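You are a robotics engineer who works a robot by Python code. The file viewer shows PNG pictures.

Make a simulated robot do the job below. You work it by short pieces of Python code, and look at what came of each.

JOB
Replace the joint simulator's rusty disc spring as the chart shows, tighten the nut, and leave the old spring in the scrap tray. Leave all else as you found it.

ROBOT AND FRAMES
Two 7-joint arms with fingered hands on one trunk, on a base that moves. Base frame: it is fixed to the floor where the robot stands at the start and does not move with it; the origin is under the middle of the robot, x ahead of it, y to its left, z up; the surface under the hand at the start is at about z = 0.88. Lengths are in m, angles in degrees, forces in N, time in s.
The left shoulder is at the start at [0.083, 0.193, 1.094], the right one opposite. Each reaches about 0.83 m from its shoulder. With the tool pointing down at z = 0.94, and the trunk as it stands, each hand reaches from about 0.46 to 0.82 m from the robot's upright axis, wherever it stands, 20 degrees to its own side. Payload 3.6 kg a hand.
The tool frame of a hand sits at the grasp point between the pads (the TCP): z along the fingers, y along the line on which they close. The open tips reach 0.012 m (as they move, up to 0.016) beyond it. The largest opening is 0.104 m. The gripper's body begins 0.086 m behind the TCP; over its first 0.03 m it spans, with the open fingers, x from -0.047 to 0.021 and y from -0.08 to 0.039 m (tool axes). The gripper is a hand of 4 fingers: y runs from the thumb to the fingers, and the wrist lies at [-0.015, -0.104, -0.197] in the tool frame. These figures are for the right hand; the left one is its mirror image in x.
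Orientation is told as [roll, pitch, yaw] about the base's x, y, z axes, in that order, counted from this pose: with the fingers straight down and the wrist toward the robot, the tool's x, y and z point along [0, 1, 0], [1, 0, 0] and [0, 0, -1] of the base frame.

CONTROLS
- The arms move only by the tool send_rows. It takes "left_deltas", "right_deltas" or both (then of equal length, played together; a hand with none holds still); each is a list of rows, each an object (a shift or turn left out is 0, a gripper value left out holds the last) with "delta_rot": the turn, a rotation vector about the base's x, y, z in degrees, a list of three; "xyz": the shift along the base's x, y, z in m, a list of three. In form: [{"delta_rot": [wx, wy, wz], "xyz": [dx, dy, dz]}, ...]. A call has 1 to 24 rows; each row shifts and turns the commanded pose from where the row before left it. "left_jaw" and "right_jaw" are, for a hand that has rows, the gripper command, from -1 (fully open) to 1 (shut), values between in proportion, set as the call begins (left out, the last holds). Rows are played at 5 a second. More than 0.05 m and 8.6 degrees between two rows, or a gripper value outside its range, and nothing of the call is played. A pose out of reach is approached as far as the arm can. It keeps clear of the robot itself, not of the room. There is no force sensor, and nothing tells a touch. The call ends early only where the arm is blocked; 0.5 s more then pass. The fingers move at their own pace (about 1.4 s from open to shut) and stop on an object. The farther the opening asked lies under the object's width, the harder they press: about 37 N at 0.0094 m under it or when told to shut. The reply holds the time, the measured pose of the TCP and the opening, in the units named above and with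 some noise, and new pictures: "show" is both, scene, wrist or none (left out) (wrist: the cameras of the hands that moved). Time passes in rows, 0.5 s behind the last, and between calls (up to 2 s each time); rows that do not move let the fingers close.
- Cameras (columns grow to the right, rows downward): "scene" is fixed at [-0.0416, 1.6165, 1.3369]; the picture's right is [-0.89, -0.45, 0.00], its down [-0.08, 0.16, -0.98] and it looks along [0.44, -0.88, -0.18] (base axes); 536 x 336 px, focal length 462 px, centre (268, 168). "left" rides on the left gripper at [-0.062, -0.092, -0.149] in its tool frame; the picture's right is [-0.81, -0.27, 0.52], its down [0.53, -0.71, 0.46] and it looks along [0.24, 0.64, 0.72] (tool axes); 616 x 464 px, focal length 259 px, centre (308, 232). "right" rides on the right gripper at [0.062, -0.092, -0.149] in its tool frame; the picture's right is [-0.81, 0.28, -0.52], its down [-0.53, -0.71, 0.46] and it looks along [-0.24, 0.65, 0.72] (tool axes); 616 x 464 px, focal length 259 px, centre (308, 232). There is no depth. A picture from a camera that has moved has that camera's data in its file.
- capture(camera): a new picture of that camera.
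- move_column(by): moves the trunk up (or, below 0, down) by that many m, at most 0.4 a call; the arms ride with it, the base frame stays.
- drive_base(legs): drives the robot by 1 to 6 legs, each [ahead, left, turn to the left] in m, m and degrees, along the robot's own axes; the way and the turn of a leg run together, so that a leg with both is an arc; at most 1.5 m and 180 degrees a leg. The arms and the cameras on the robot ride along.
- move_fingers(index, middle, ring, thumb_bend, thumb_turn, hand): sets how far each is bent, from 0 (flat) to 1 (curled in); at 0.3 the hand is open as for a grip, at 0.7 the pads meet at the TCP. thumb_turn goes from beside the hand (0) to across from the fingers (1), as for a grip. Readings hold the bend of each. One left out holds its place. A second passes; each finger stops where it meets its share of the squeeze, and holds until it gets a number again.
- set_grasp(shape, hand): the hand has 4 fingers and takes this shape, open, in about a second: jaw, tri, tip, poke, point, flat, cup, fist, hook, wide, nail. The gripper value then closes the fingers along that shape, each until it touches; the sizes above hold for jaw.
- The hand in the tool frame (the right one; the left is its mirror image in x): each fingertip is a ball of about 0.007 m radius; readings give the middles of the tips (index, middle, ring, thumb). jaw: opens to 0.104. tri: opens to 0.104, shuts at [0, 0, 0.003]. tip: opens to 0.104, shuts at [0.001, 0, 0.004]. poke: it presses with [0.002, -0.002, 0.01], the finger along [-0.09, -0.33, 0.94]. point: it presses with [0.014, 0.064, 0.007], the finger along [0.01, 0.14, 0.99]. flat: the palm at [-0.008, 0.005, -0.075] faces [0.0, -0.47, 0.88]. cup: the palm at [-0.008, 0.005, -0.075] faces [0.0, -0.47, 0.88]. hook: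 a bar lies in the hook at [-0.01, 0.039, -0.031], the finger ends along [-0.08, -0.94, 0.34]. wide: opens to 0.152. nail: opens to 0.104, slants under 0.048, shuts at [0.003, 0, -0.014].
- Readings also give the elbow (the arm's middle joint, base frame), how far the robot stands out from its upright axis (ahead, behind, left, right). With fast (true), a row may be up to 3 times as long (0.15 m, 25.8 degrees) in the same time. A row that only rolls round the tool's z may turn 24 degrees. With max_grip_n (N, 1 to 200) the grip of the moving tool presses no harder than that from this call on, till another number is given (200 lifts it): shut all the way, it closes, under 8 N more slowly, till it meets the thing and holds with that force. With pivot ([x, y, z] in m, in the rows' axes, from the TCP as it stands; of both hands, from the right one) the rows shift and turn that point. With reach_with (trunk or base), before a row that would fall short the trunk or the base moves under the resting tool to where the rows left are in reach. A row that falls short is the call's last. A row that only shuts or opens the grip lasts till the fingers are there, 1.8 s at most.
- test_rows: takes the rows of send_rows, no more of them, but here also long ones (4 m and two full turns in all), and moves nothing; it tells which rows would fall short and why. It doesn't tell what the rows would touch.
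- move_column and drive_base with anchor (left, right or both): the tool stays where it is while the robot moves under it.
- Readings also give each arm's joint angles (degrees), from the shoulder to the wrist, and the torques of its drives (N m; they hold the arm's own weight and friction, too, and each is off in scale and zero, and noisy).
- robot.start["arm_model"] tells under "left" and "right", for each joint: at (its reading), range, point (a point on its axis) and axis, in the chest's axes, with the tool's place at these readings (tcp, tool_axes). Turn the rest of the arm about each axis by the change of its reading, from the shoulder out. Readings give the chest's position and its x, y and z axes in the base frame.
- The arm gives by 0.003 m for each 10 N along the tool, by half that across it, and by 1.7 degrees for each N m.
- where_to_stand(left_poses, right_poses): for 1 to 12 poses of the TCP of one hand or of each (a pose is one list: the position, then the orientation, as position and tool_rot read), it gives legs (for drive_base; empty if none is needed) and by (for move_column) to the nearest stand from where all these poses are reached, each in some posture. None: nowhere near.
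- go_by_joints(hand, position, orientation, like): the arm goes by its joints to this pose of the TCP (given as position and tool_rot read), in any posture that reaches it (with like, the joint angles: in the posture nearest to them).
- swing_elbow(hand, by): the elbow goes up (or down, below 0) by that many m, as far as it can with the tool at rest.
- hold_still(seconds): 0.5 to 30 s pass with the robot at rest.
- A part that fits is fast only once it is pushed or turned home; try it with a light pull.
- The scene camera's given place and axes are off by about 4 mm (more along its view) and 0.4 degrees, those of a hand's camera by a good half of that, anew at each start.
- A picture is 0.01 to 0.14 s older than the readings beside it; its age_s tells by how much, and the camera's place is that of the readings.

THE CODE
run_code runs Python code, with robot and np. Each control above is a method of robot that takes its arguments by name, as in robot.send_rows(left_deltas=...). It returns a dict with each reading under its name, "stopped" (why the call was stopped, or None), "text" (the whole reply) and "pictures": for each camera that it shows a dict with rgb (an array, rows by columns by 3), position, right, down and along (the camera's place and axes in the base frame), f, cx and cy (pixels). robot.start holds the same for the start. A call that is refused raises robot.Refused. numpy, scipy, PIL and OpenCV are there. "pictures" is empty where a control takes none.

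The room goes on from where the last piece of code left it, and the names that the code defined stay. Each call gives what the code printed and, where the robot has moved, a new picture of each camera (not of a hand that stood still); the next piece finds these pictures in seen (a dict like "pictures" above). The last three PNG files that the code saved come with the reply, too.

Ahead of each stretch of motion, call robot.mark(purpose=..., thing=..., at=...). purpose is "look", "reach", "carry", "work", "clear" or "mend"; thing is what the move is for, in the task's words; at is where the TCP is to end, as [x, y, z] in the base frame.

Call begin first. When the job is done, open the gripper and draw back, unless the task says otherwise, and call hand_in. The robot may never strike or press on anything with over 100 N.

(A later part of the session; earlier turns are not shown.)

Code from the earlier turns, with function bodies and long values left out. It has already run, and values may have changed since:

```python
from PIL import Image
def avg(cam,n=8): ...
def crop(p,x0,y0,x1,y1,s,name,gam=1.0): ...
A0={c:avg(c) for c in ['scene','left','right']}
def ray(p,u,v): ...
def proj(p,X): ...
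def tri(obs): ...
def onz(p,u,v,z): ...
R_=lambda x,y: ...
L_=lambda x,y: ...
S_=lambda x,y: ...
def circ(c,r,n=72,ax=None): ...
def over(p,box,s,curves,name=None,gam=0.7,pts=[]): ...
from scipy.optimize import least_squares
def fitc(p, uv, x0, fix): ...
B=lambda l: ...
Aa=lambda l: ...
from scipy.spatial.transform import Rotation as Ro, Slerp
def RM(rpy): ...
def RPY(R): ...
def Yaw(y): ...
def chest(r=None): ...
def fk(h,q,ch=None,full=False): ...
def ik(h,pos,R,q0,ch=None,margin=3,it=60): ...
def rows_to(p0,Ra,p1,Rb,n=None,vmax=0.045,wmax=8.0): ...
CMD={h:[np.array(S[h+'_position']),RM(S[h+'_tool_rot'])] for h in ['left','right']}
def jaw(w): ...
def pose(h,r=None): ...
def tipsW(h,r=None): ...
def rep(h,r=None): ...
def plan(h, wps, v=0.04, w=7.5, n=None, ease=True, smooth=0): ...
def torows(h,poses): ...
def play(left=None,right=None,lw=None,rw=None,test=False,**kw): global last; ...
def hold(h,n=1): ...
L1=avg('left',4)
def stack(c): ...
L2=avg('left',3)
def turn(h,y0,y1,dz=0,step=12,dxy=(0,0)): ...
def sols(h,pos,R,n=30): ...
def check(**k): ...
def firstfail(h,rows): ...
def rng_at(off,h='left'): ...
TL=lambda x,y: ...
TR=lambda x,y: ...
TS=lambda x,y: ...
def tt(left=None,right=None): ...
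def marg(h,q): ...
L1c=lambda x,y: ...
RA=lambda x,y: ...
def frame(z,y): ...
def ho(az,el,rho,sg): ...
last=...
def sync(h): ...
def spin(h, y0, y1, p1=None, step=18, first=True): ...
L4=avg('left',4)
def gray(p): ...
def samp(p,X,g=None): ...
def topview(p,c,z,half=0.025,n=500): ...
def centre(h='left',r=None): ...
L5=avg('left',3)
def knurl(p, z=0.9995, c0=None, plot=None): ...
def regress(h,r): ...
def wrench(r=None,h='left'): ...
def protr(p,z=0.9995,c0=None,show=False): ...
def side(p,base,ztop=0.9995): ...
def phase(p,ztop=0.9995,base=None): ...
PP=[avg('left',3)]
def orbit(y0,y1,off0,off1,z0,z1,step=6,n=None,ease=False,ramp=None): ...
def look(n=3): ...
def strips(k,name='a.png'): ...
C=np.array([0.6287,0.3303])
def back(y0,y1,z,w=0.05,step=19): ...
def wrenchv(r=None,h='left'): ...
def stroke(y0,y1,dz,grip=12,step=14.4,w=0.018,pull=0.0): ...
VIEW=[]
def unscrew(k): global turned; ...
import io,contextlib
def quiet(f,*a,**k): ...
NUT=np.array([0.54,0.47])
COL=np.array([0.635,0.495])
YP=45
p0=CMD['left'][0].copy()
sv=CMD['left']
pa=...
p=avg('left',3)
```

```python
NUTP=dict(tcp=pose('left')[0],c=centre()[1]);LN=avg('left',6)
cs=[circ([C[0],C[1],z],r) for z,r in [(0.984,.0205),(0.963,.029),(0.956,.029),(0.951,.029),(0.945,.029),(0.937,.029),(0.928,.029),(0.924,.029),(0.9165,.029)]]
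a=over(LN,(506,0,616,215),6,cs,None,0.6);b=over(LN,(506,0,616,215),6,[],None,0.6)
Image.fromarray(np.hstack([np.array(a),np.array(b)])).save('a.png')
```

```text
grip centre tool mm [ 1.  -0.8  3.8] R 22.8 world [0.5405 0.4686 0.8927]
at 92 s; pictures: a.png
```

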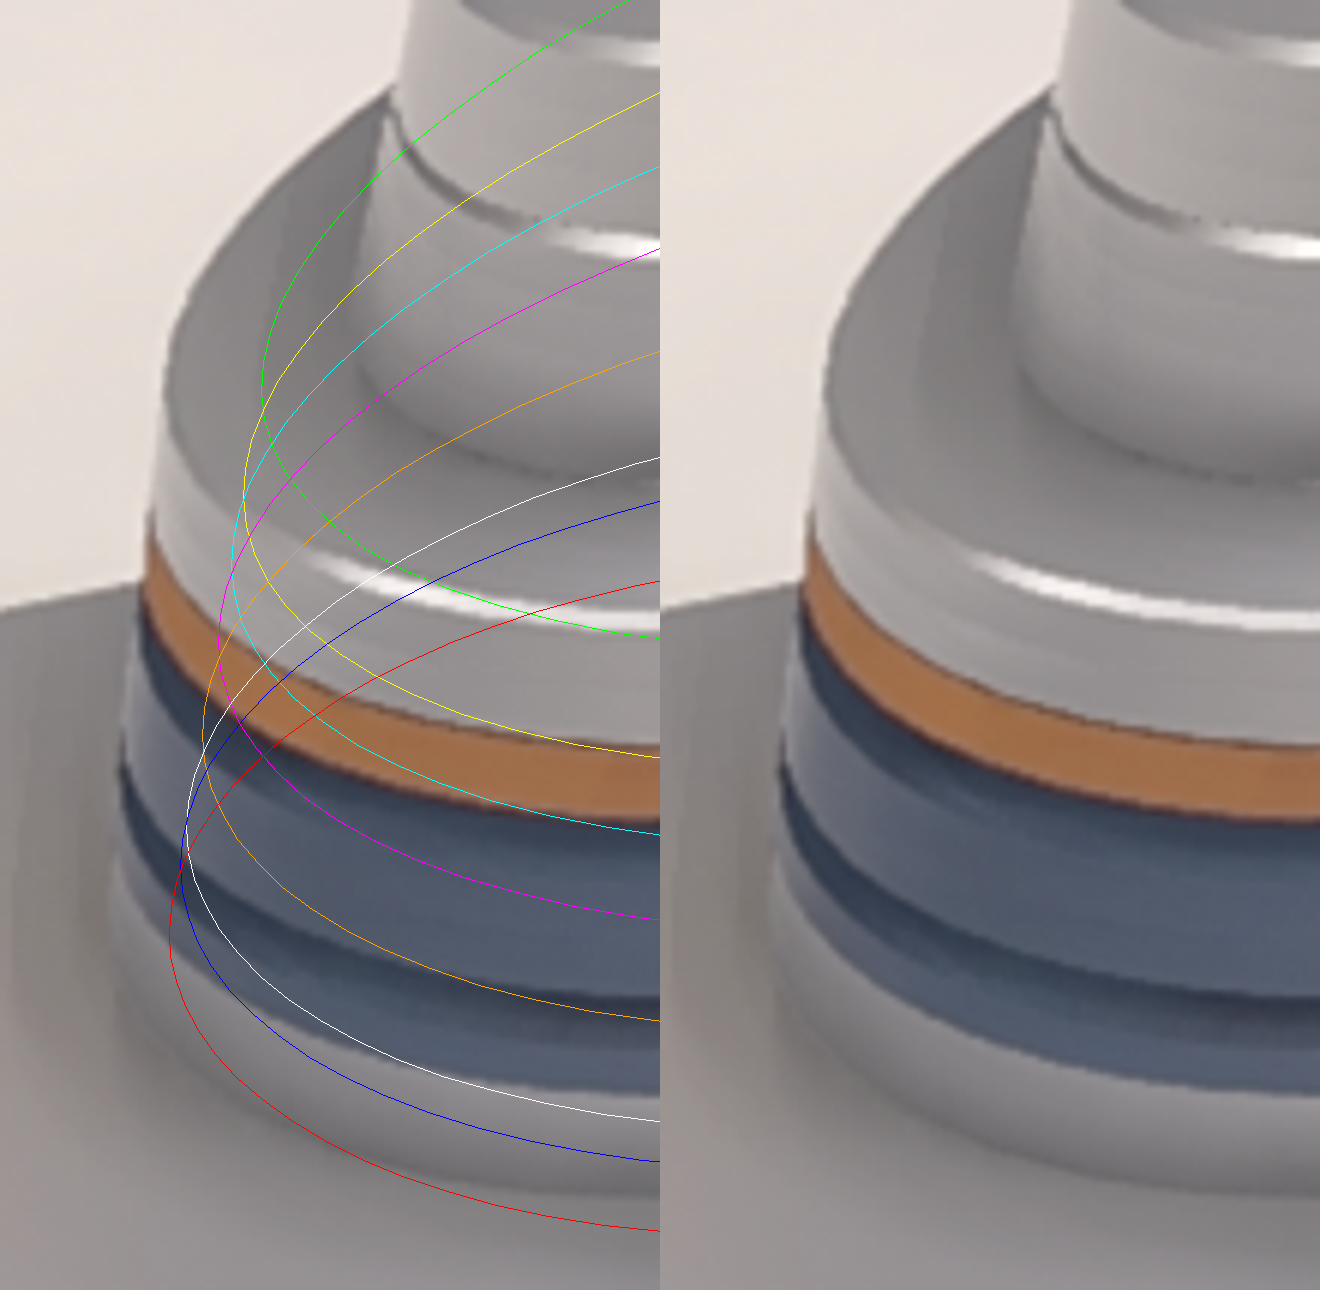

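```python
from scipy import ndimage as ni
CAM={'left':dict(t=np.array([-0.062,-0.092,-0.149])),'right':dict(t=np.array([0.062,-0.092,-0.149]))}
def camR(p): return np.stack([p['right'],p['down'],p['along']],1)
def corr(p,x):
    # x: 3 shift + 3 rotvec in the camera's own axes
    Rc=camR(p);q=dict(p);q['position']=p['position']+Rc@x[:3];R2=Rc@Ro.from_rotvec(x[3:6]).as_matrix()
    q['right'],q['down'],q['along']=R2.T
    if len(x)>6:q['f']=p['f']*(1+x[6])
    return q
def blob(p,X,rad=9):
    u,v=proj(p,X)
    if not(rad+3<u<616-rad-3 and rad+3<v<464-rad-3): return None
    a=p['rgb'].astype(float);u0,v0=int(u)-rad,int(v)-rad;w=a[v0:v0+2*rad+1,u0:u0+2*rad+1]
    blue=(w[...,2]-w[...,0])/(w.sum(2)/3+8)>0.3
    lab,n=ni.label(~blue);best=None
    for k in range(1,n+1):
        m=lab==k
        if m[0].any() or m[-1].any() or m[:,0].any() or m[:,-1].any() or m.sum()<8: continue
        if best is None or m.sum()>best.sum():best=m
    if best is None:return None
    yy,xx=np.nonzero(best);return np.array([u0+xx.mean()+0.5,v0+yy.mean()+0.5])
cn=np.array([[0.5645,0.4061],[0.6821,0.4182],[0.7,0.251],[0.58,0.2406]]);cc=cn.mean(0)
SCR=[np.r_[c+(cc-c)/np.linalg.norm(cc-c)*0.0135,0.890] for c in cn]
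views=[A0['left'],L1,L2,L4,LN]+PP+VIEW
obs=[]
for i,p in enumerate(views):
    for k,X in enumerate(SCR):
        b=blob(p,X,rad=14 if p is LN else 11)
        if b is None and p is LN: b=blob(p,X+[-0.002,0.003,0],rad=14)
        if b is not None: obs.append((i,k,b))
print(len(views),len(obs),np.bincount([o[1] for o in obs]))
def resB(x):
    X=x[7:].reshape(-1,3);return np.concatenate([proj(corr(views[i],np.r_[x[:6],0]),X[k])-b for i,k,b in obs]+[x[:3]/0.004,x[3:6]/0.008,[x[6]*1e3]])
s=least_squares(resB,np.r_[np.zeros(7),np.ravel(SCR)],loss='soft_l1',x_scale=0.001)
XL=s.x[:6];print('shift mm',XL[:3]*1000,'rot deg',np.degrees(XL[3:]),'\n',s.x[7:].reshape(-1,3),s.x[7:].reshape(-1,3).mean(0));r_=s.fun[:2*len(obs)].reshape(-1,2);print('rms',r_.std(0),np.abs(r_).max())
SCR=s.x[7:].reshape(-1,3)
for p in [L1,L2,L4,L5]+PP[:7]:
    print(protr(corr(p,XL),0.9995)[0]['base'],end=' ')
```

```text
20 33 [11  8  4 10]
shift mm [ 1.3441  3.0418 -2.9058] rot deg [-0.081  -0.0842  0.0133] 
 [[0.5729 0.4008 0.8896]
 [0.671  0.4099 0.8889]
 [0.6833 0.2622 0.8909]
 [0.5863 0.2531 0.8895]] [0.6284 0.3315 0.8898]
rms [0.4629 0.7815] 2.7540610925530586
[0.6277 0.3328] [0.6275 0.3319] [0.6289 0.3322] [0.6265 0.3319] [0.6269 0.3317] [0.6274 0.3339] [0.6272 0.3316] [0.6269 0.3307] [0.6279 0.3319] [0.6277 0.3308] [0.6263 0.3309]
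at 92 s; pictures: none, as the robot has not moved
```

```python
C=np.array([0.6284,0.3311])
def cl(p): return corr(p,XL)
robot.mark(purpose='clear',thing='nut',at=[NUT[0],NUT[1],0.93])
p0=CMD['left'][0].copy()
pa=[(p0+[0.0005,-0.0005,0.003],Yaw(YP))]*2
sv=CMD['left'];CMD['left']=list(pa[-1])
pa+=plan('left',[([NUT[0],NUT[1],0.935],Yaw(YP))],n=2,ease=False);CMD['left']=sv
check(left=pa);play(left=pa,lw=0.064)
robot.mark(purpose='reach',thing='sleeve',at=[C[0],C[1],0.978])
pa=plan('left',[([0.555,0.445,1.01],Yaw(YP)),([0.60,0.375,1.05],Yaw(YP)),([C[0],C[1],1.04],Yaw(YP)),([C[0],C[1],1.015],Yaw(YP))],v=0.035,smooth=1);check(left=pa)
play(left=pa,show='wrist');p=avg('left',4);LC=p
cs=[circ([C[0],C[1],z],r) for z,r in [(1.006,.005),(0.984,.006),(0.984,.0195),(0.963,.0205),(0.963,.029),(0.951,.029)]]
over(cl(p),(275,235,405,365),9,cs,'a.png',0.7)
```

```text
left t 93.7 pos [0.5394 0.4721 0.9355] rot [-0.3, 0.0, 44.8] err mm [-0.6  2.1  0.5] deg [-0.2 -0.2 -0.2] w 0.0632 stop None
   tips [[-9.1, 38.9, 3.9], [8.7, 38.8, 3.8], [24.7, -7.0, -57.1], [-0.6, -40.4, 3.6]] bend [0.45, 0.45, 0.97, 0.47, 1.0]
   q [70.0, 117.0, -49.3, 110.2, 75.1, -50.7, 59.6] tau [3.9, 12.48, 6.87, -1.9, -0.39, 0.23, 0.06]
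left t 95.9 pos [0.6264 0.3301 1.0145] rot [-0.3, 0.0, 44.8] err mm [-2.  -1.  -0.5] deg [-0.2 -0.2 -0.2] w 0.0651 stop None
   tips [[-9.1, 38.9, 3.9], [8.7, 38.8, 3.8], [25.1, -7.1, -55.0], [-0.6, -40.4, 3.6]] bend [0.45, 0.45, 0.95, 0.45, 1.0]
   q [29.5, 116.6, 8.3, 113.8, 79.8, -72.2, 78.0] tau [7.99, 11.43, 6.1, -2.54, -0.72, 0.23, 0.02]
at 96 s; pictures: scene, left, a.png
```

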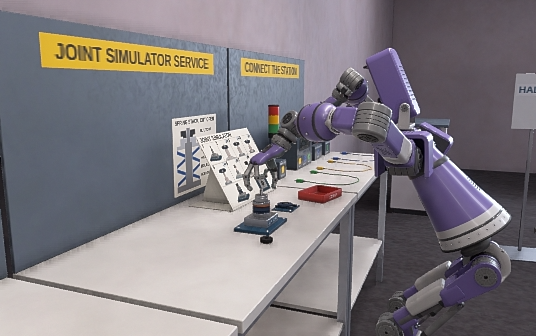

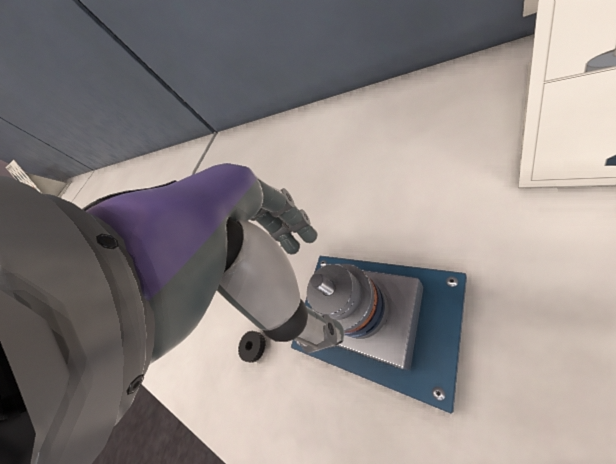

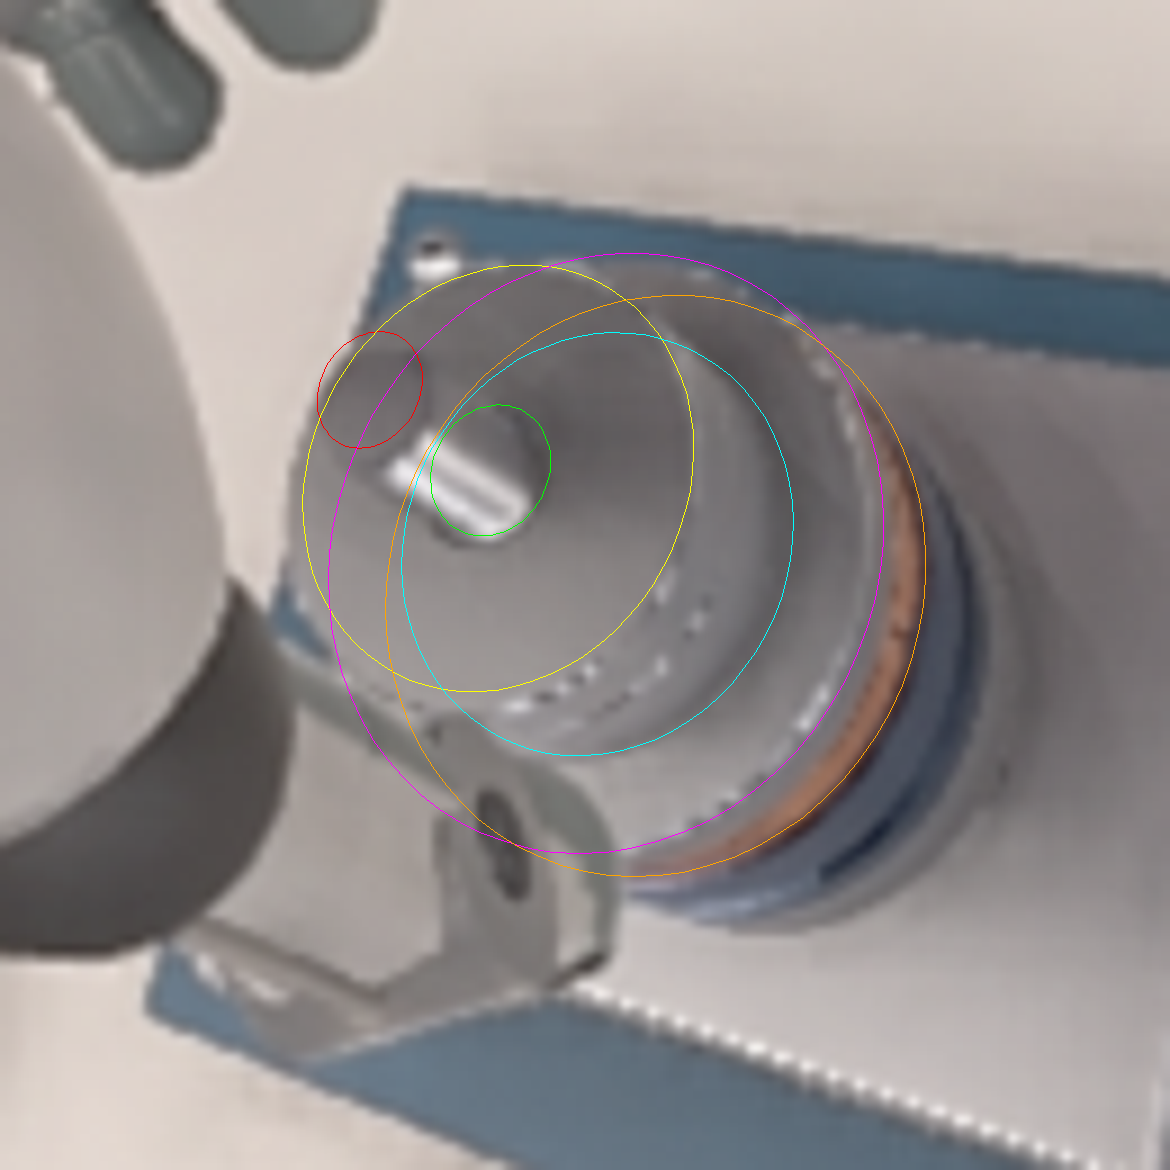

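```python
play(left=plan('left',[([C[0]+0.0007,C[1],0.978],Yaw(YP))],n=4))
play(left=hold('left'),lw=0.022,max_grip_n=18);COLG=dict(tcp=pose('left')[0],c=centre());wrench();LC2=avg('left',3)
assert 0.028<last['left_width']<0.038
robot.mark(purpose='carry',thing='sleeve',at=[COL[0],COL[1],0.902])
p0=CMD['left'][0].copy()
pa=plan('left',[(p0+[0,0,0.066],Yaw(YP))],v=0.008);check(left=pa)
play(left=pa,show='wrist');centre();wrench();LC3=avg('left',3)
Image.fromarray(np.hstack([np.array(over(q,(265,225,405,365),5,[],None,0.7)) for q in (LC2,LC3)])).save('a.png')
crop(avg('scene',3),235,160,295,225,12,'b.png',0.6)
```

```text
left t 97.1 pos [0.6284 0.3299 0.9776] rot [-0.3, 0.0, 44.6] err mm [-0.7 -1.2 -0.4] deg [-0.2 -0.2 -0.4] w 0.0651 stop None
   tips [[-9.1, 38.9, 3.9], [8.7, 38.8, 3.8], [25.1, -7.1, -55.0], [-0.6, -40.4, 3.6]] bend [0.45, 0.45, 0.95, 0.45, 1.0]
   q [26.5, 114.4, 6.3, 115.9, 74.4, -69.6, 82.0] tau [8.49, 11.58, 6.28, -2.33, -0.69, 0.12, 0.06]
left t 98.2 pos [0.6289 0.331  0.9776] rot [-0.5, -0.2, 44.7] err mm [-0.2 -0.1 -0.4] deg [-0.2 -0.5 -0.3] w 0.0348 stop None
   tips [[-9.3, 23.0, 3.3], [8.9, 23.2, 4.6], [25.2, -7.0, -56.8], [0.2, -27.2, 3.1]] bend [0.57, 0.58, 0.96, 0.55, 1.0]
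   q [26.6, 114.4, 6.3, 115.9, 74.3, -69.7, 82.0] tau [7.47, 10.74, 5.6, -1.37, -0.09, -0.05, -0.03]
   grip centre tool mm [ 0.1 -1.2  3.7] R 26.0 world [0.628  0.3302 0.9739]
   F(hand on thing) [-1.6 -1.2 -1.6] Mz 0.02 resid [ 0.66 -0.97 -0.09  0.07 -0.02 -0.01 -0.  ]
left t 100.5 pos [0.6302 0.3299 1.0433] rot [-0.4, 0.1, 44.8] err mm [ 1.1 -1.2 -0.7] deg [-0.4 -0.2 -0.2] w 0.0315 stop None
   tips [[-9.2, 22.5, 4.1], [8.9, 23.2, 4.6], [25.6, -4.0, -66.3], [0.2, -27.2, 3.1]] bend [0.58, 0.58, 1.0, 0.55, 1.0]
   q [29.8, 118.7, 11.2, 110.7, 83.9, -73.9, 74.7] tau [8.76, 12.65, 7.21, -3.37, -0.8, 0.26, 0.06]
   grip centre tool mm [ 0.8 -1.4  3.9] R 25.9 world [0.6287 0.3295 1.0394]
   F(hand on thing) [-0.4 -0.2  3.1] Mz 0.04 resid [ 0.05 -0.02 -0.06 -0.06  0.01  0.   -0.  ]
at 101 s; pictures: scene, left, a.png, b.png
```

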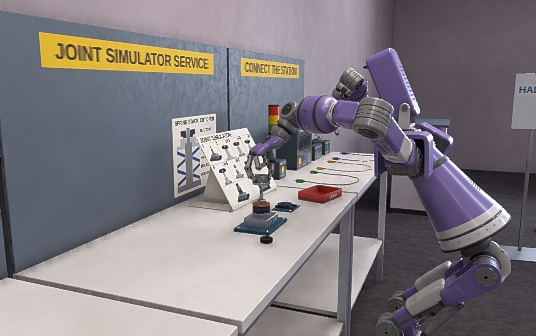

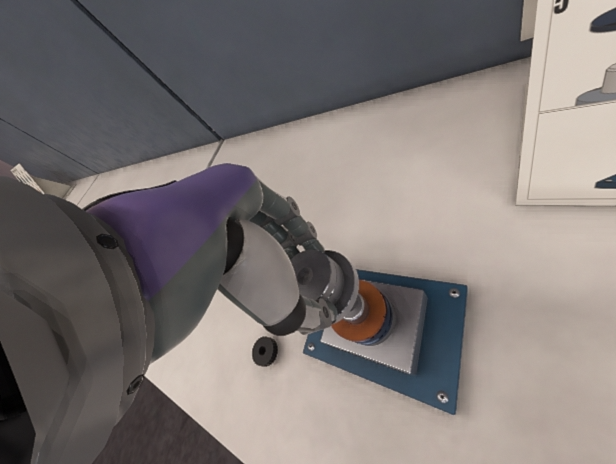

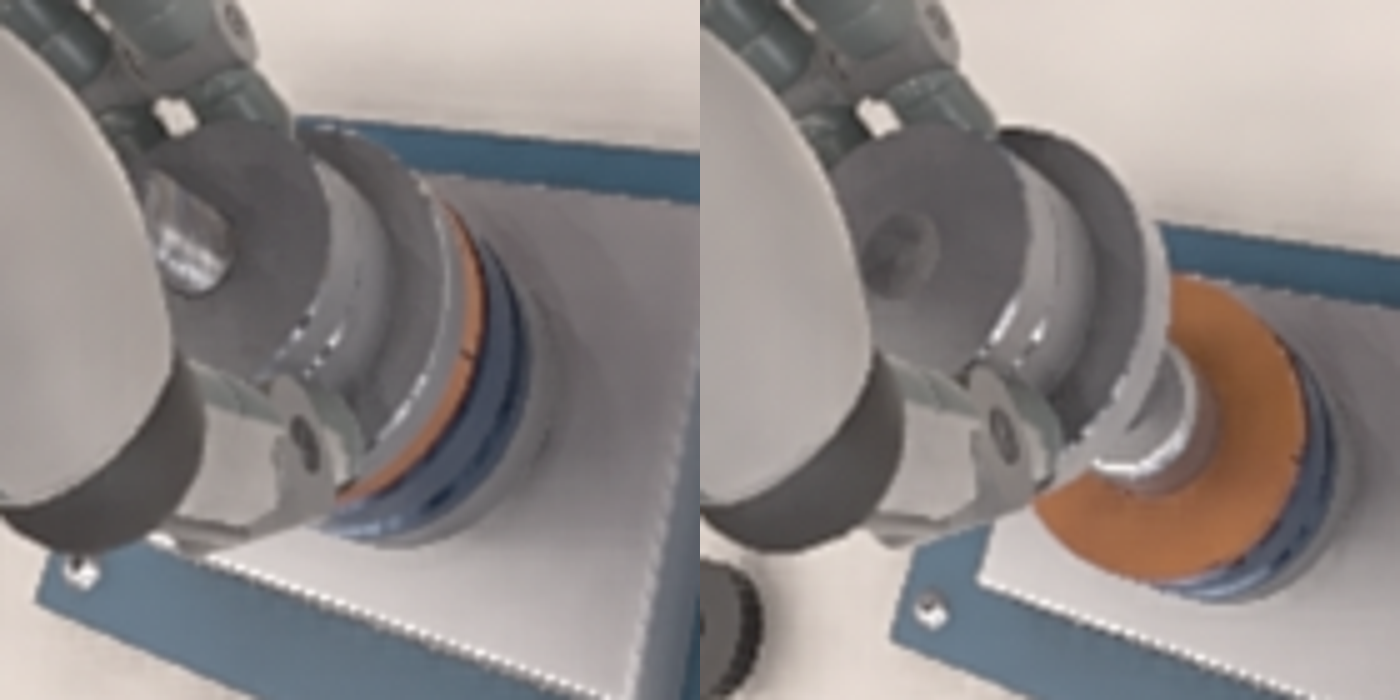

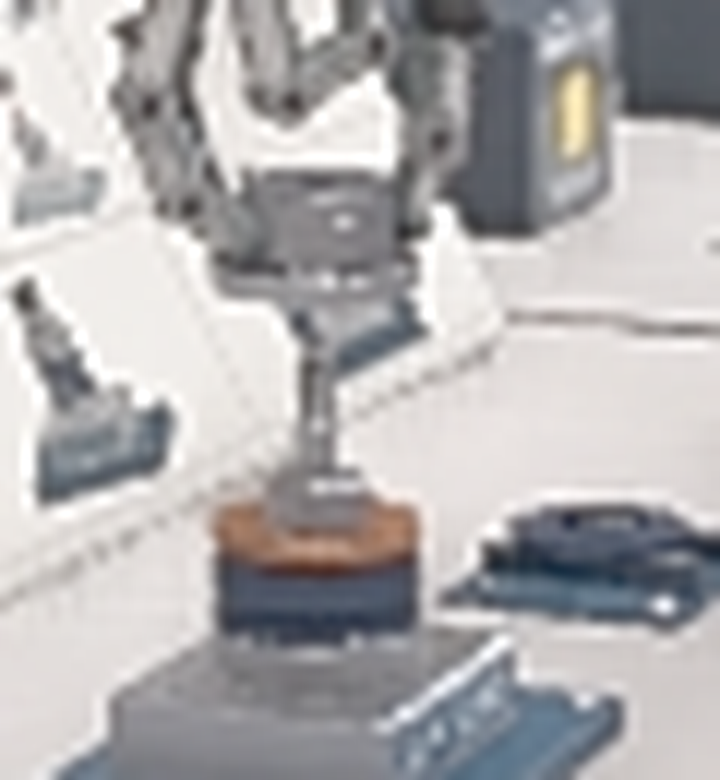

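```python
COL=np.array([0.635,0.515])
robot.mark(purpose='carry',thing='sleeve',at=[COL[0],COL[1],0.901])
pa=plan('left',[([0.631,0.39,1.045],Yaw(YP)),([0.634,0.49,1.0],Yaw(YP)),([COL[0],COL[1],0.95],Yaw(YP)),([COL[0],COL[1],0.912],Yaw(YP))],v=0.032,smooth=1)
pa+=[(np.r_[COL,z],Yaw(YP)) for z in (0.906,0.9025,0.9005)]
check(left=pa);play(left=pa,show='wrist');centre();wrench()
p=avg('left',4);LC4=p;over(p,(250,215,400,365),7,[],'a.png',0.7)
```

```text
left t 103.4 pos [0.636  0.5149 0.9012] rot [-0.4, -0.1, 44.5] err mm [ 1.  -0.1  0.7] deg [-0.2 -0.4 -0.5] w 0.0317 stop None
   tips [[-9.2, 22.5, 4.1], [10.6, 22.6, 4.3], [25.6, -4.0, -66.3], [0.2, -27.2, 3.1]] bend [0.58, 0.58, 1.0, 0.55, 1.0]
   q [25.9, 98.3, -1.0, 85.0, 71.5, -55.3, 50.1] tau [7.8, 17.5, 7.66, -1.07, -0.42, 0.59, 0.1]
   grip centre tool mm [ 0.8 -1.3  3.8] R 25.9 world [0.6345 0.5145 0.8974]
   F(hand on thing) [ 0.5 -0.2  1.6] Mz 0.09 resid [-0.37  0.44 -0.14  0.05  0.    0.01  0.  ]
at 103 s; pictures: scene, left, a.png
```

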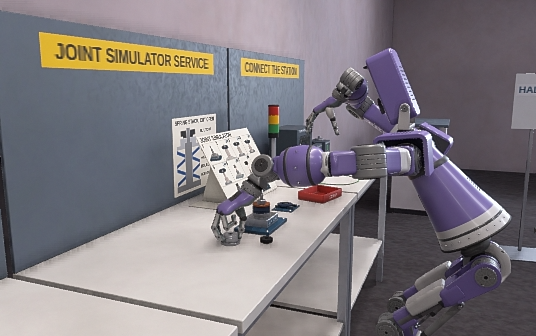

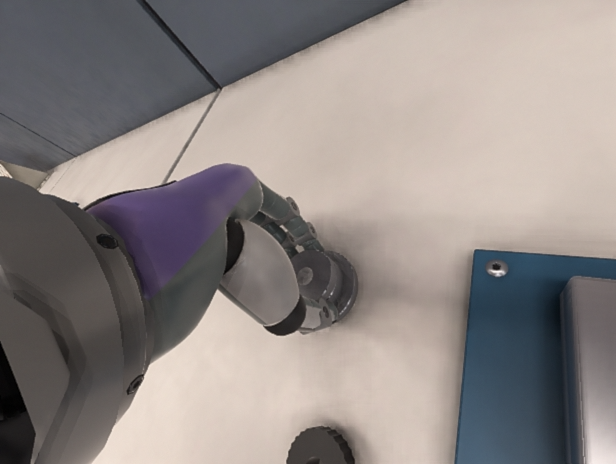

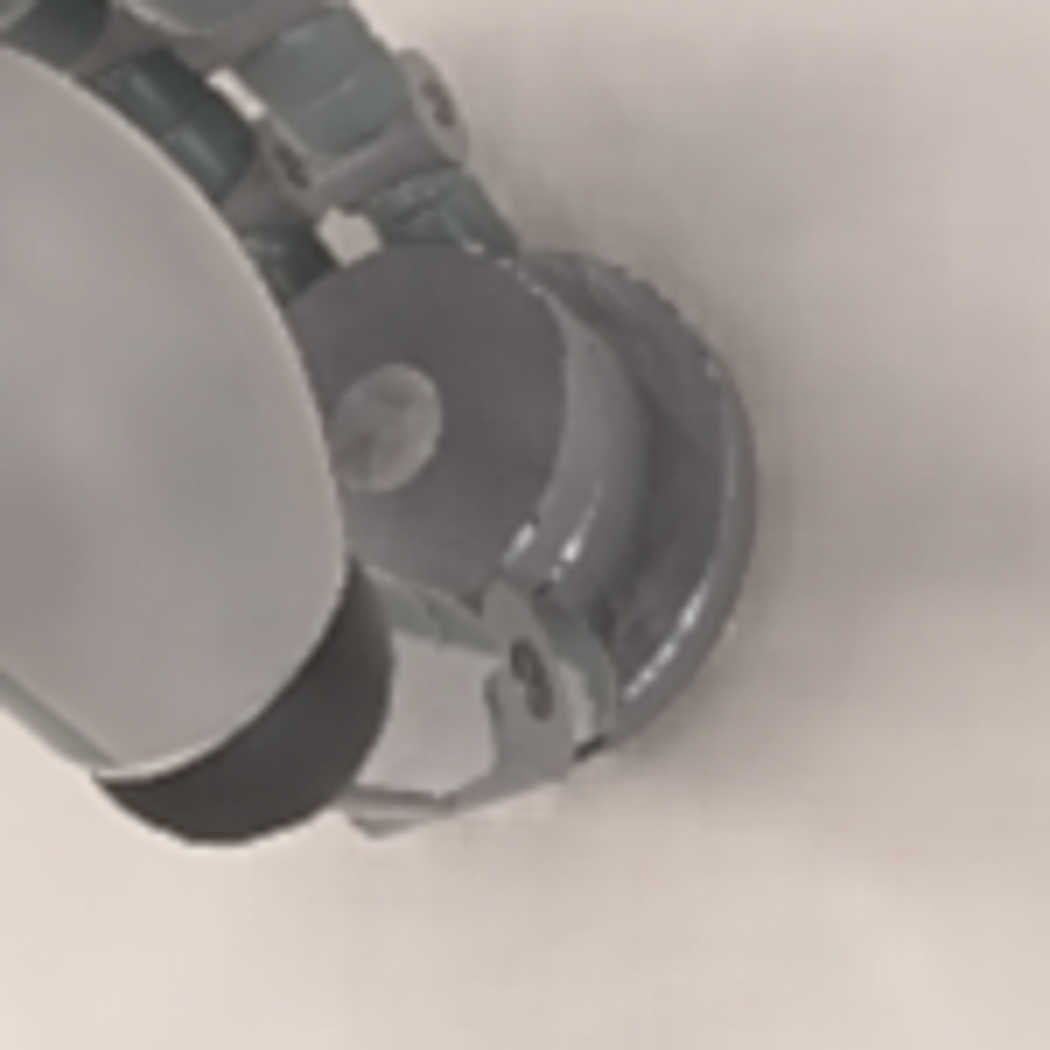

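```python
COLP=dict(tcp=pose('left')[0],c=centre()[1],cmd=CMD['left'][0].copy())
robot.mark(purpose='clear',thing='sleeve',at=[COL[0],COL[1],0.95])
p0=CMD['left'][0].copy()
pa=[(p0+[0,0,0.001],Yaw(YP))]*2+[(p0+[0,0,0.02],Yaw(YP)),(p0+[0,0,0.05],Yaw(YP))]
check(left=pa);play(left=pa,lw=0.078)
YS=-25
robot.mark(purpose='reach',thing='rusty disc spring',at=[C[0],C[1],0.9585])
pa=plan('left',[([0.634,0.49,1.01],Yaw(28)),([0.63,0.385,1.05],Yaw(-5)),([C[0],C[1],1.04],Yaw(YS)),([C[0],C[1],1.005],Yaw(YS))],v=0.035,w=8,smooth=1);check(left=pa)
play(left=pa,show='wrist');p=avg('left',4);LR=p
cs=[circ([C[0],C[1],z],r) for z,r in [(1.006,.005),(0.9565,.029),(0.9515,.029),(0.953,.0145),(0.966,.0135),(0.937,.029),(0.9165,.029)]]
over(cl(p),(275,235,405,365),9,cs,'a.png',0.7)
```

```text
grip centre tool mm [ 0.8 -1.3  3.8] R 25.9 world [0.6345 0.5145 0.8974]
left t 104.7 pos [0.6354 0.5142 0.9482] rot [-0.3, 0.0, 44.6] err mm [ 0.4 -0.8 -2.3] deg [-0.2 -0.2 -0.4] w 0.0786 stop None
   tips [[-9.4, 44.7, 4.1], [8.4, 44.7, 3.6], [24.5, -6.6, -58.7], [-0.1, -46.2, 3.1]] bend [0.4, 0.41, 0.97, 0.41, 0.99]
   q [29.2, 101.4, 0.7, 83.8, 76.1, -60.0, 46.4] tau [7.35, 16.51, 7.08, -1.49, -0.37, 0.55, 0.07]
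left t 107.6 pos [0.6277 0.3303 1.0033] rot [0.1, 0.0, -25.0] err mm [-0.7 -0.8 -1.7] deg [ 0.1 -0.  -0. ] w 0.0786 stop None
   tips [[-8.7, 46.2, 4.4], [7.0, 46.3, 4.4], [25.2, -7.7, -56.3], [-0.3, -46.7, 3.3]] bend [0.4, 0.4, 0.95, 0.39, 0.99]
   q [35.6, 95.9, 12.0, 96.7, 108.5, -68.1, -17.7] tau [7.92, 14.62, 7.26, -1.08, 0.16, 0.55, -0.02]
at 108 s; pictures: scene, left, a.png
```

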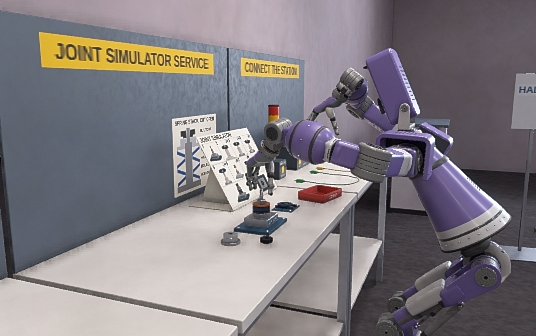

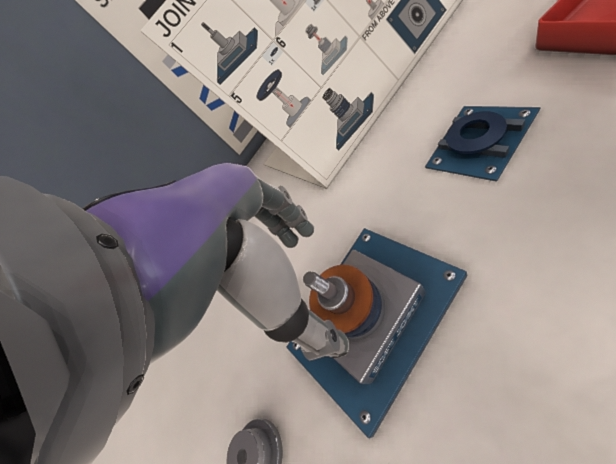

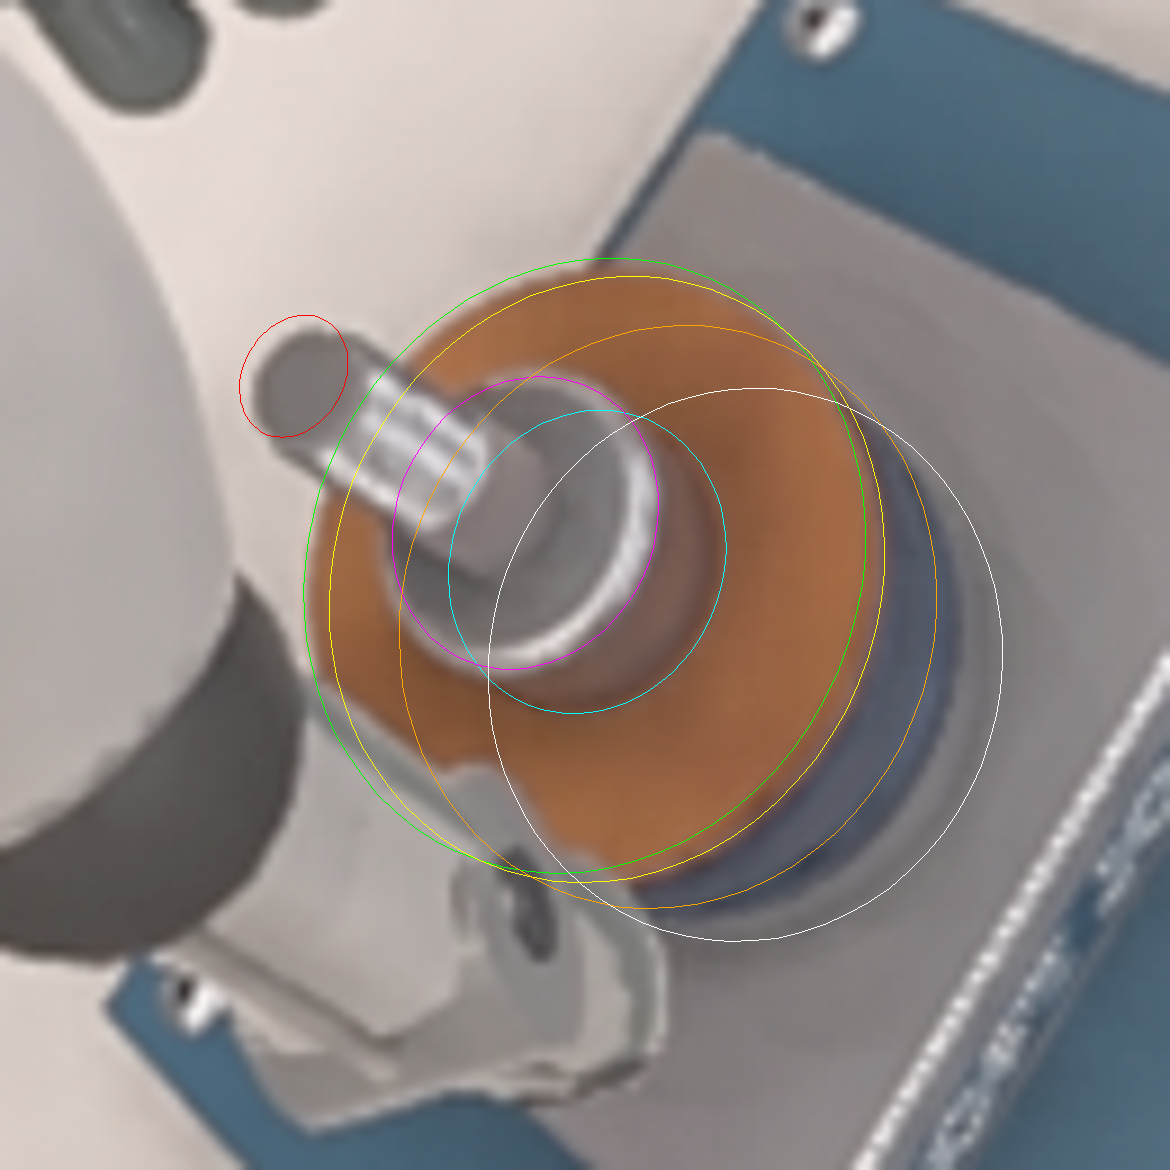

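```python
# spare from the calibrated left pictures
def fitdisc(p,c0,z,r0,test,rr=0.005):
    th=np.radians(np.arange(0,360,5));c=np.array(c0,float)
    return th
over(cl(LR),(425,95,545,190),10,[circ([0.6535,0.0925,0.9005],.0143),circ([0.6535,0.0925,0.896],.0282),circ([0.6535,0.0925,0.8915],.0282)],'a.png',0.55)
RR0=avg('right',4)
over(RR0,(100,205,205,290),11,[circ([0.6535,0.0925,0.9005],.0143),circ([0.6535,0.0925,0.896],.0282),circ([0.6535,0.0925,0.8915],.0282)],'b.png',0.55)
q0=np.array(last['right_joint angles'])
for tg,y in [((0.63,0.04,1.08),75),((0.645,0.075,1.03),85)]:
    q1,e=ik('right',np.array(tg),Yaw(y),[130,5,-85,85,85,-60,5]);print(np.round(q1),e)
    for a in np.linspace(0,1,9):
        p_,R_m,ps,_=fk('right',q0+(q1-q0)*a,full=True);print('  ',p_,np.round(R_m[:,2],2),ps[5])
print(pose('left')[0],fk('left',last['left_joint angles'],full=True)[2][3:])
```

```text
[138.  10. -75.  84. 102. -72.   3.] 0.0
   [ 0.5665 -0.0532  1.1558] [ 0. -0. -1.] [ 0.4618 -0.0679  1.353 ]
   [0.4801 0.03   1.1455] [-0.48  0.33 -0.81] [ 0.4821 -0.0657  1.3477]
   [0.4064 0.0916 1.2123] [-0.78  0.57 -0.27] [ 0.5024 -0.0641  1.3412]
   [0.4074 0.1286 1.3207] [-0.62  0.68  0.39] [ 0.5225 -0.0629  1.3335]
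   [0.4949 0.1434 1.3988] [-0.03  0.69  0.72] [ 0.5424 -0.0622  1.3245]
   [0.62   0.1402 1.3904] [0.61 0.61 0.51] [ 0.5619 -0.0621  1.3144]
   [0.7076 0.1218 1.2953] [ 0.88  0.46 -0.12] [ 0.581  -0.0625  1.3031]
   [0.7085 0.0889 1.1682] [ 0.61  0.26 -0.75] [ 0.5995 -0.0633  1.2907]
   [0.63 0.04 1.08] [ 0.  0. -1.] [ 0.6174 -0.0647  1.2773]
[132.   3. -77.  74. 103. -70. -13.] 0.0
   [ 0.5665 -0.0532  1.1558] [ 0. -0. -1.] [ 0.4618 -0.0679  1.353 ]
   [0.4812 0.0326 1.1416] [-0.49  0.31 -0.81] [ 0.4881 -0.0609  1.3448]
   [0.4113 0.0984 1.2073] [-0.8   0.54 -0.26] [ 0.5141 -0.0546  1.3342]
   [0.4209 0.1408 1.3142] [-0.64  0.66  0.4 ] [ 0.5395 -0.0489  1.3214]
   [0.5196 0.1606 1.3858] [-0.04  0.67  0.74] [ 0.5641 -0.0438  1.3064]
   [0.6528 0.161  1.3647] [0.61 0.59 0.53] [ 0.5878 -0.0394  1.2893]
   [0.7404 0.1456 1.2548] [ 0.89  0.44 -0.11] [ 0.6102 -0.0357  1.2704]
   [0.7332 0.117  1.1182] [ 0.62  0.24 -0.75] [ 0.6313 -0.0327  1.2496]
   [0.645 0.075 1.03 ] [ 0.  0. -1.] [ 0.6508 -0.0304  1.2273]
[0.6277 0.3303 1.0033] [array([0.2604, 0.4001, 1.13  ]), array([0.3524, 0.416 , 1.1553]), array([0.5408, 0.3887, 1.2012]), array([0.5707, 0.3746, 1.1572])]
at 108 s; pictures: a.png, b.png
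```

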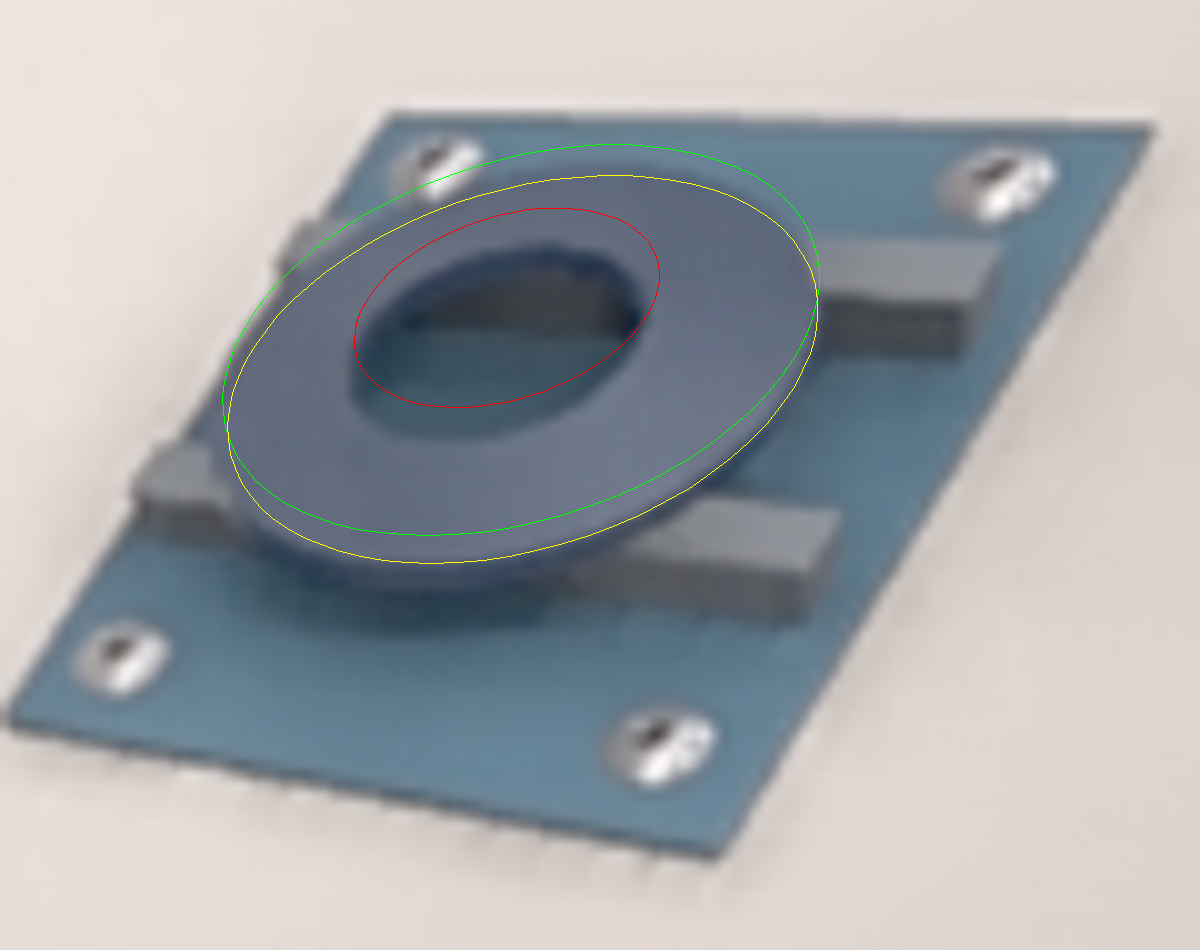

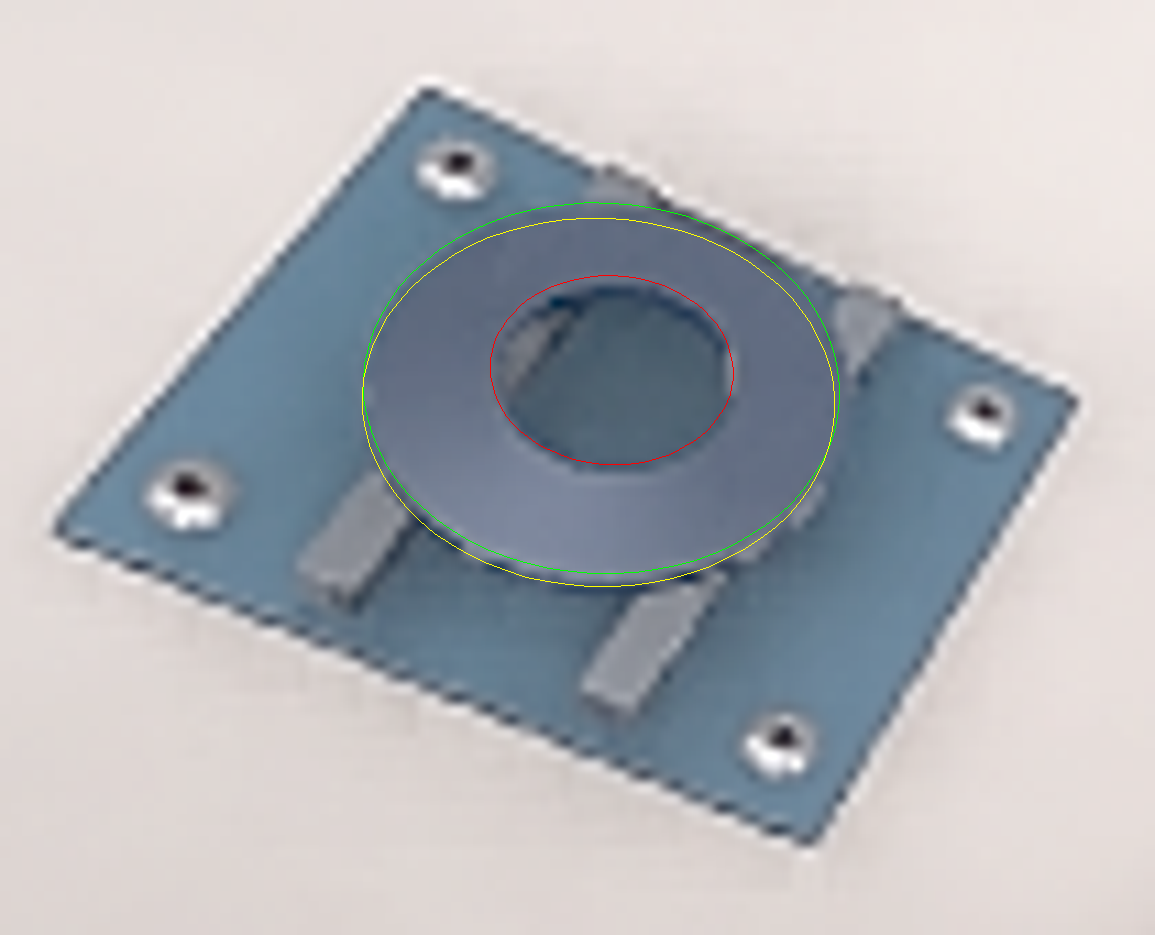

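```python
robot.mark(purpose='reach',thing='new disc spring',at=[0.6535,0.094,0.897])
last=robot.set_grasp(shape='tri',hand='right')
try:
    last=robot.go_by_joints(hand='right',position=[0.635,0.05,1.07],orientation=[0,0,78],like=[132,8,-78,82,98,-68,0])
    print(last['text'])
except robot.Refused as e: print('refused',e)
```

```text
clock: 113.3
left_position: [0.6279, 0.3305, 1.0038]
left_tool_rot: [0.1, 0.0, -25.6]
left_width: 0.0786
left_shape: tri
left_bend: [0.4, 0.4, 0.95, 0.39, 0.99]
left_fingertips: [[-0.0087, 0.0462, 0.0044], [0.007, 0.0463, 0.0044], [0.0252, -0.0077, -0.0563], [-0.0003, -0.0467, 0.0033]]
left_joint angles: [35.0, 96.4, 12.3, 96.3, 109.5, -67.8, -18.6]
left_joint torques: [7.71, 15.11, 7.23, -0.77, 0.2, 0.61, 0.06]
left_elbow: [0.2602, 0.398, 1.1326]
right_position: [0.635, 0.05, 1.0694]
right_tool_rot: [0.1, -0.1, 77.7]
right_width: 0.1021
right_shape: tri
right_bend: [0.31, 0.3, 0.95, 0.3, 0.97]
right_fingertips: [[0.0075, 0.0587, 0.0028], [-0.0084, 0.0595, 0.0042], [-0.0257, -0.0074, -0.0557], [-0.0005, -0.0598, 0.0023]]
right_joint angles: [138.0, 8.3, -76.9, 80.4, 103.9, -70.0, -2.2]
right_joint torques: [16.5, 0.56, 8.15, -0.81, 0.09, 0.59, 0.01]
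right_elbow: [0.5328, -0.3108, 1.1757]
trunk travel left (down, up): [-0.322, 0.214]
robot x, y, heading: [0.1508, -0.1013, -0.2]
stands out: [0.552, 0.28, 0.587, 0.276]
chest position: [0.2146, -0.1028, 1.1007]
chest axes: [[0.8367, -0.002, -0.5477], [0.0023, 1.0, -0.0001], [0.5477, -0.0012, 0.8367]]
at 113 s; pictures: scene, right
```

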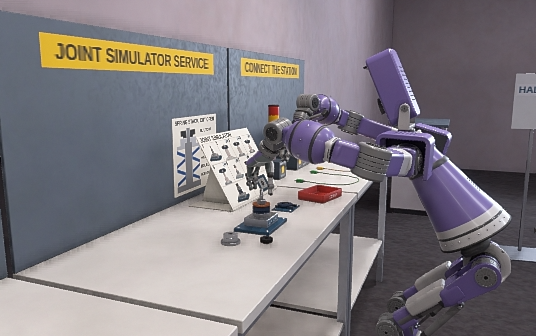

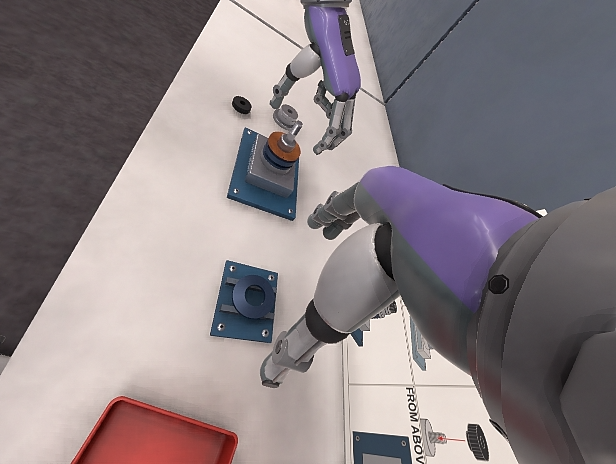

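```python
RR1=avg('right',4)
pR,_=sync('right');CMD['right']=[np.array([0.635,0.05,1.07]),Yaw(78)];print(pR)
YR=93
pr=plan('right',[([0.652,0.09,0.98],Yaw(90)),([0.6535,0.094,0.935],Yaw(YR))],v=0.03,smooth=1)
pl=plan('left',[([C[0]+0.0003,C[1]+0.0003,0.9593],Yaw(YS))],n=len(pr))
check(left=pl,right=pr);play(left=pl,right=pr,rw=0.078,show='wrist')
RR2=avg('right',4);LR2=avg('left',4)
print(tipsW('left'))
over(cl(LR2),(240,205,400,365),7,[circ([C[0],C[1],z],r) for z,r in [(0.956,.0282),(0.9515,.0282)]],'a.png',0.7,pts=tipsW('left'))
crop(avg('scene',3),235,160,305,225,14,'b.png',0.6)
```

```text
right cmd-meas tips mm [[-1.2, -1.0, 0.3], [0.1, -0.4, 0.7], [-0.6, 0.8, -0.0], [0.3, -0.5, 1.0]]
[0.6346 0.0498 1.0699]
left t 115.1 pos [0.6282 0.3315 0.9581] rot [0.1, 0.0, -25.6] err mm [-0.5  0.1 -1.2] deg [ 0.1 -0.  -0.6] w 0.0786 stop None
   tips [[-8.7, 46.2, 4.4], [7.0, 46.3, 4.4], [25.2, -7.7, -56.3], [-0.3, -46.7, 3.3]] bend [0.4, 0.4, 0.95, 0.39, 0.99]
   q [37.3, 87.9, 11.1, 98.5, 100.9, -69.6, -17.6] tau [7.2, 15.08, 7.07, -0.1, 0.27, 0.66, 0.01]
right t 115.1 pos [0.6518 0.093  0.9332] rot [0.1, 0.0, 92.8] err mm [-1.7 -1.  -1.8] deg [-0.   0.1 -0.2] w 0.0769 stop None
   tips [[9.0, 45.6, 3.3], [-9.1, 45.9, 4.1], [-25.7, -7.4, -55.7], [-0.2, -47.2, 2.7]] bend [0.4, 0.4, 0.95, 0.4, 0.99]
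   q [123.5, -0.3, -80.8, 69.1, 102.5, -64.9, -26.2] tau [17.29, 0.25, 7.73, 1.41, 0.29, 0.61, 0.07]
[[0.6661 0.3037 0.9537]
 [0.673  0.3178 0.9537]
 [0.6321 0.3575 1.0144]
 [0.586  0.3514 0.9548]]
at 115 s; pictures: scene, right, left, a.png, b.png
```

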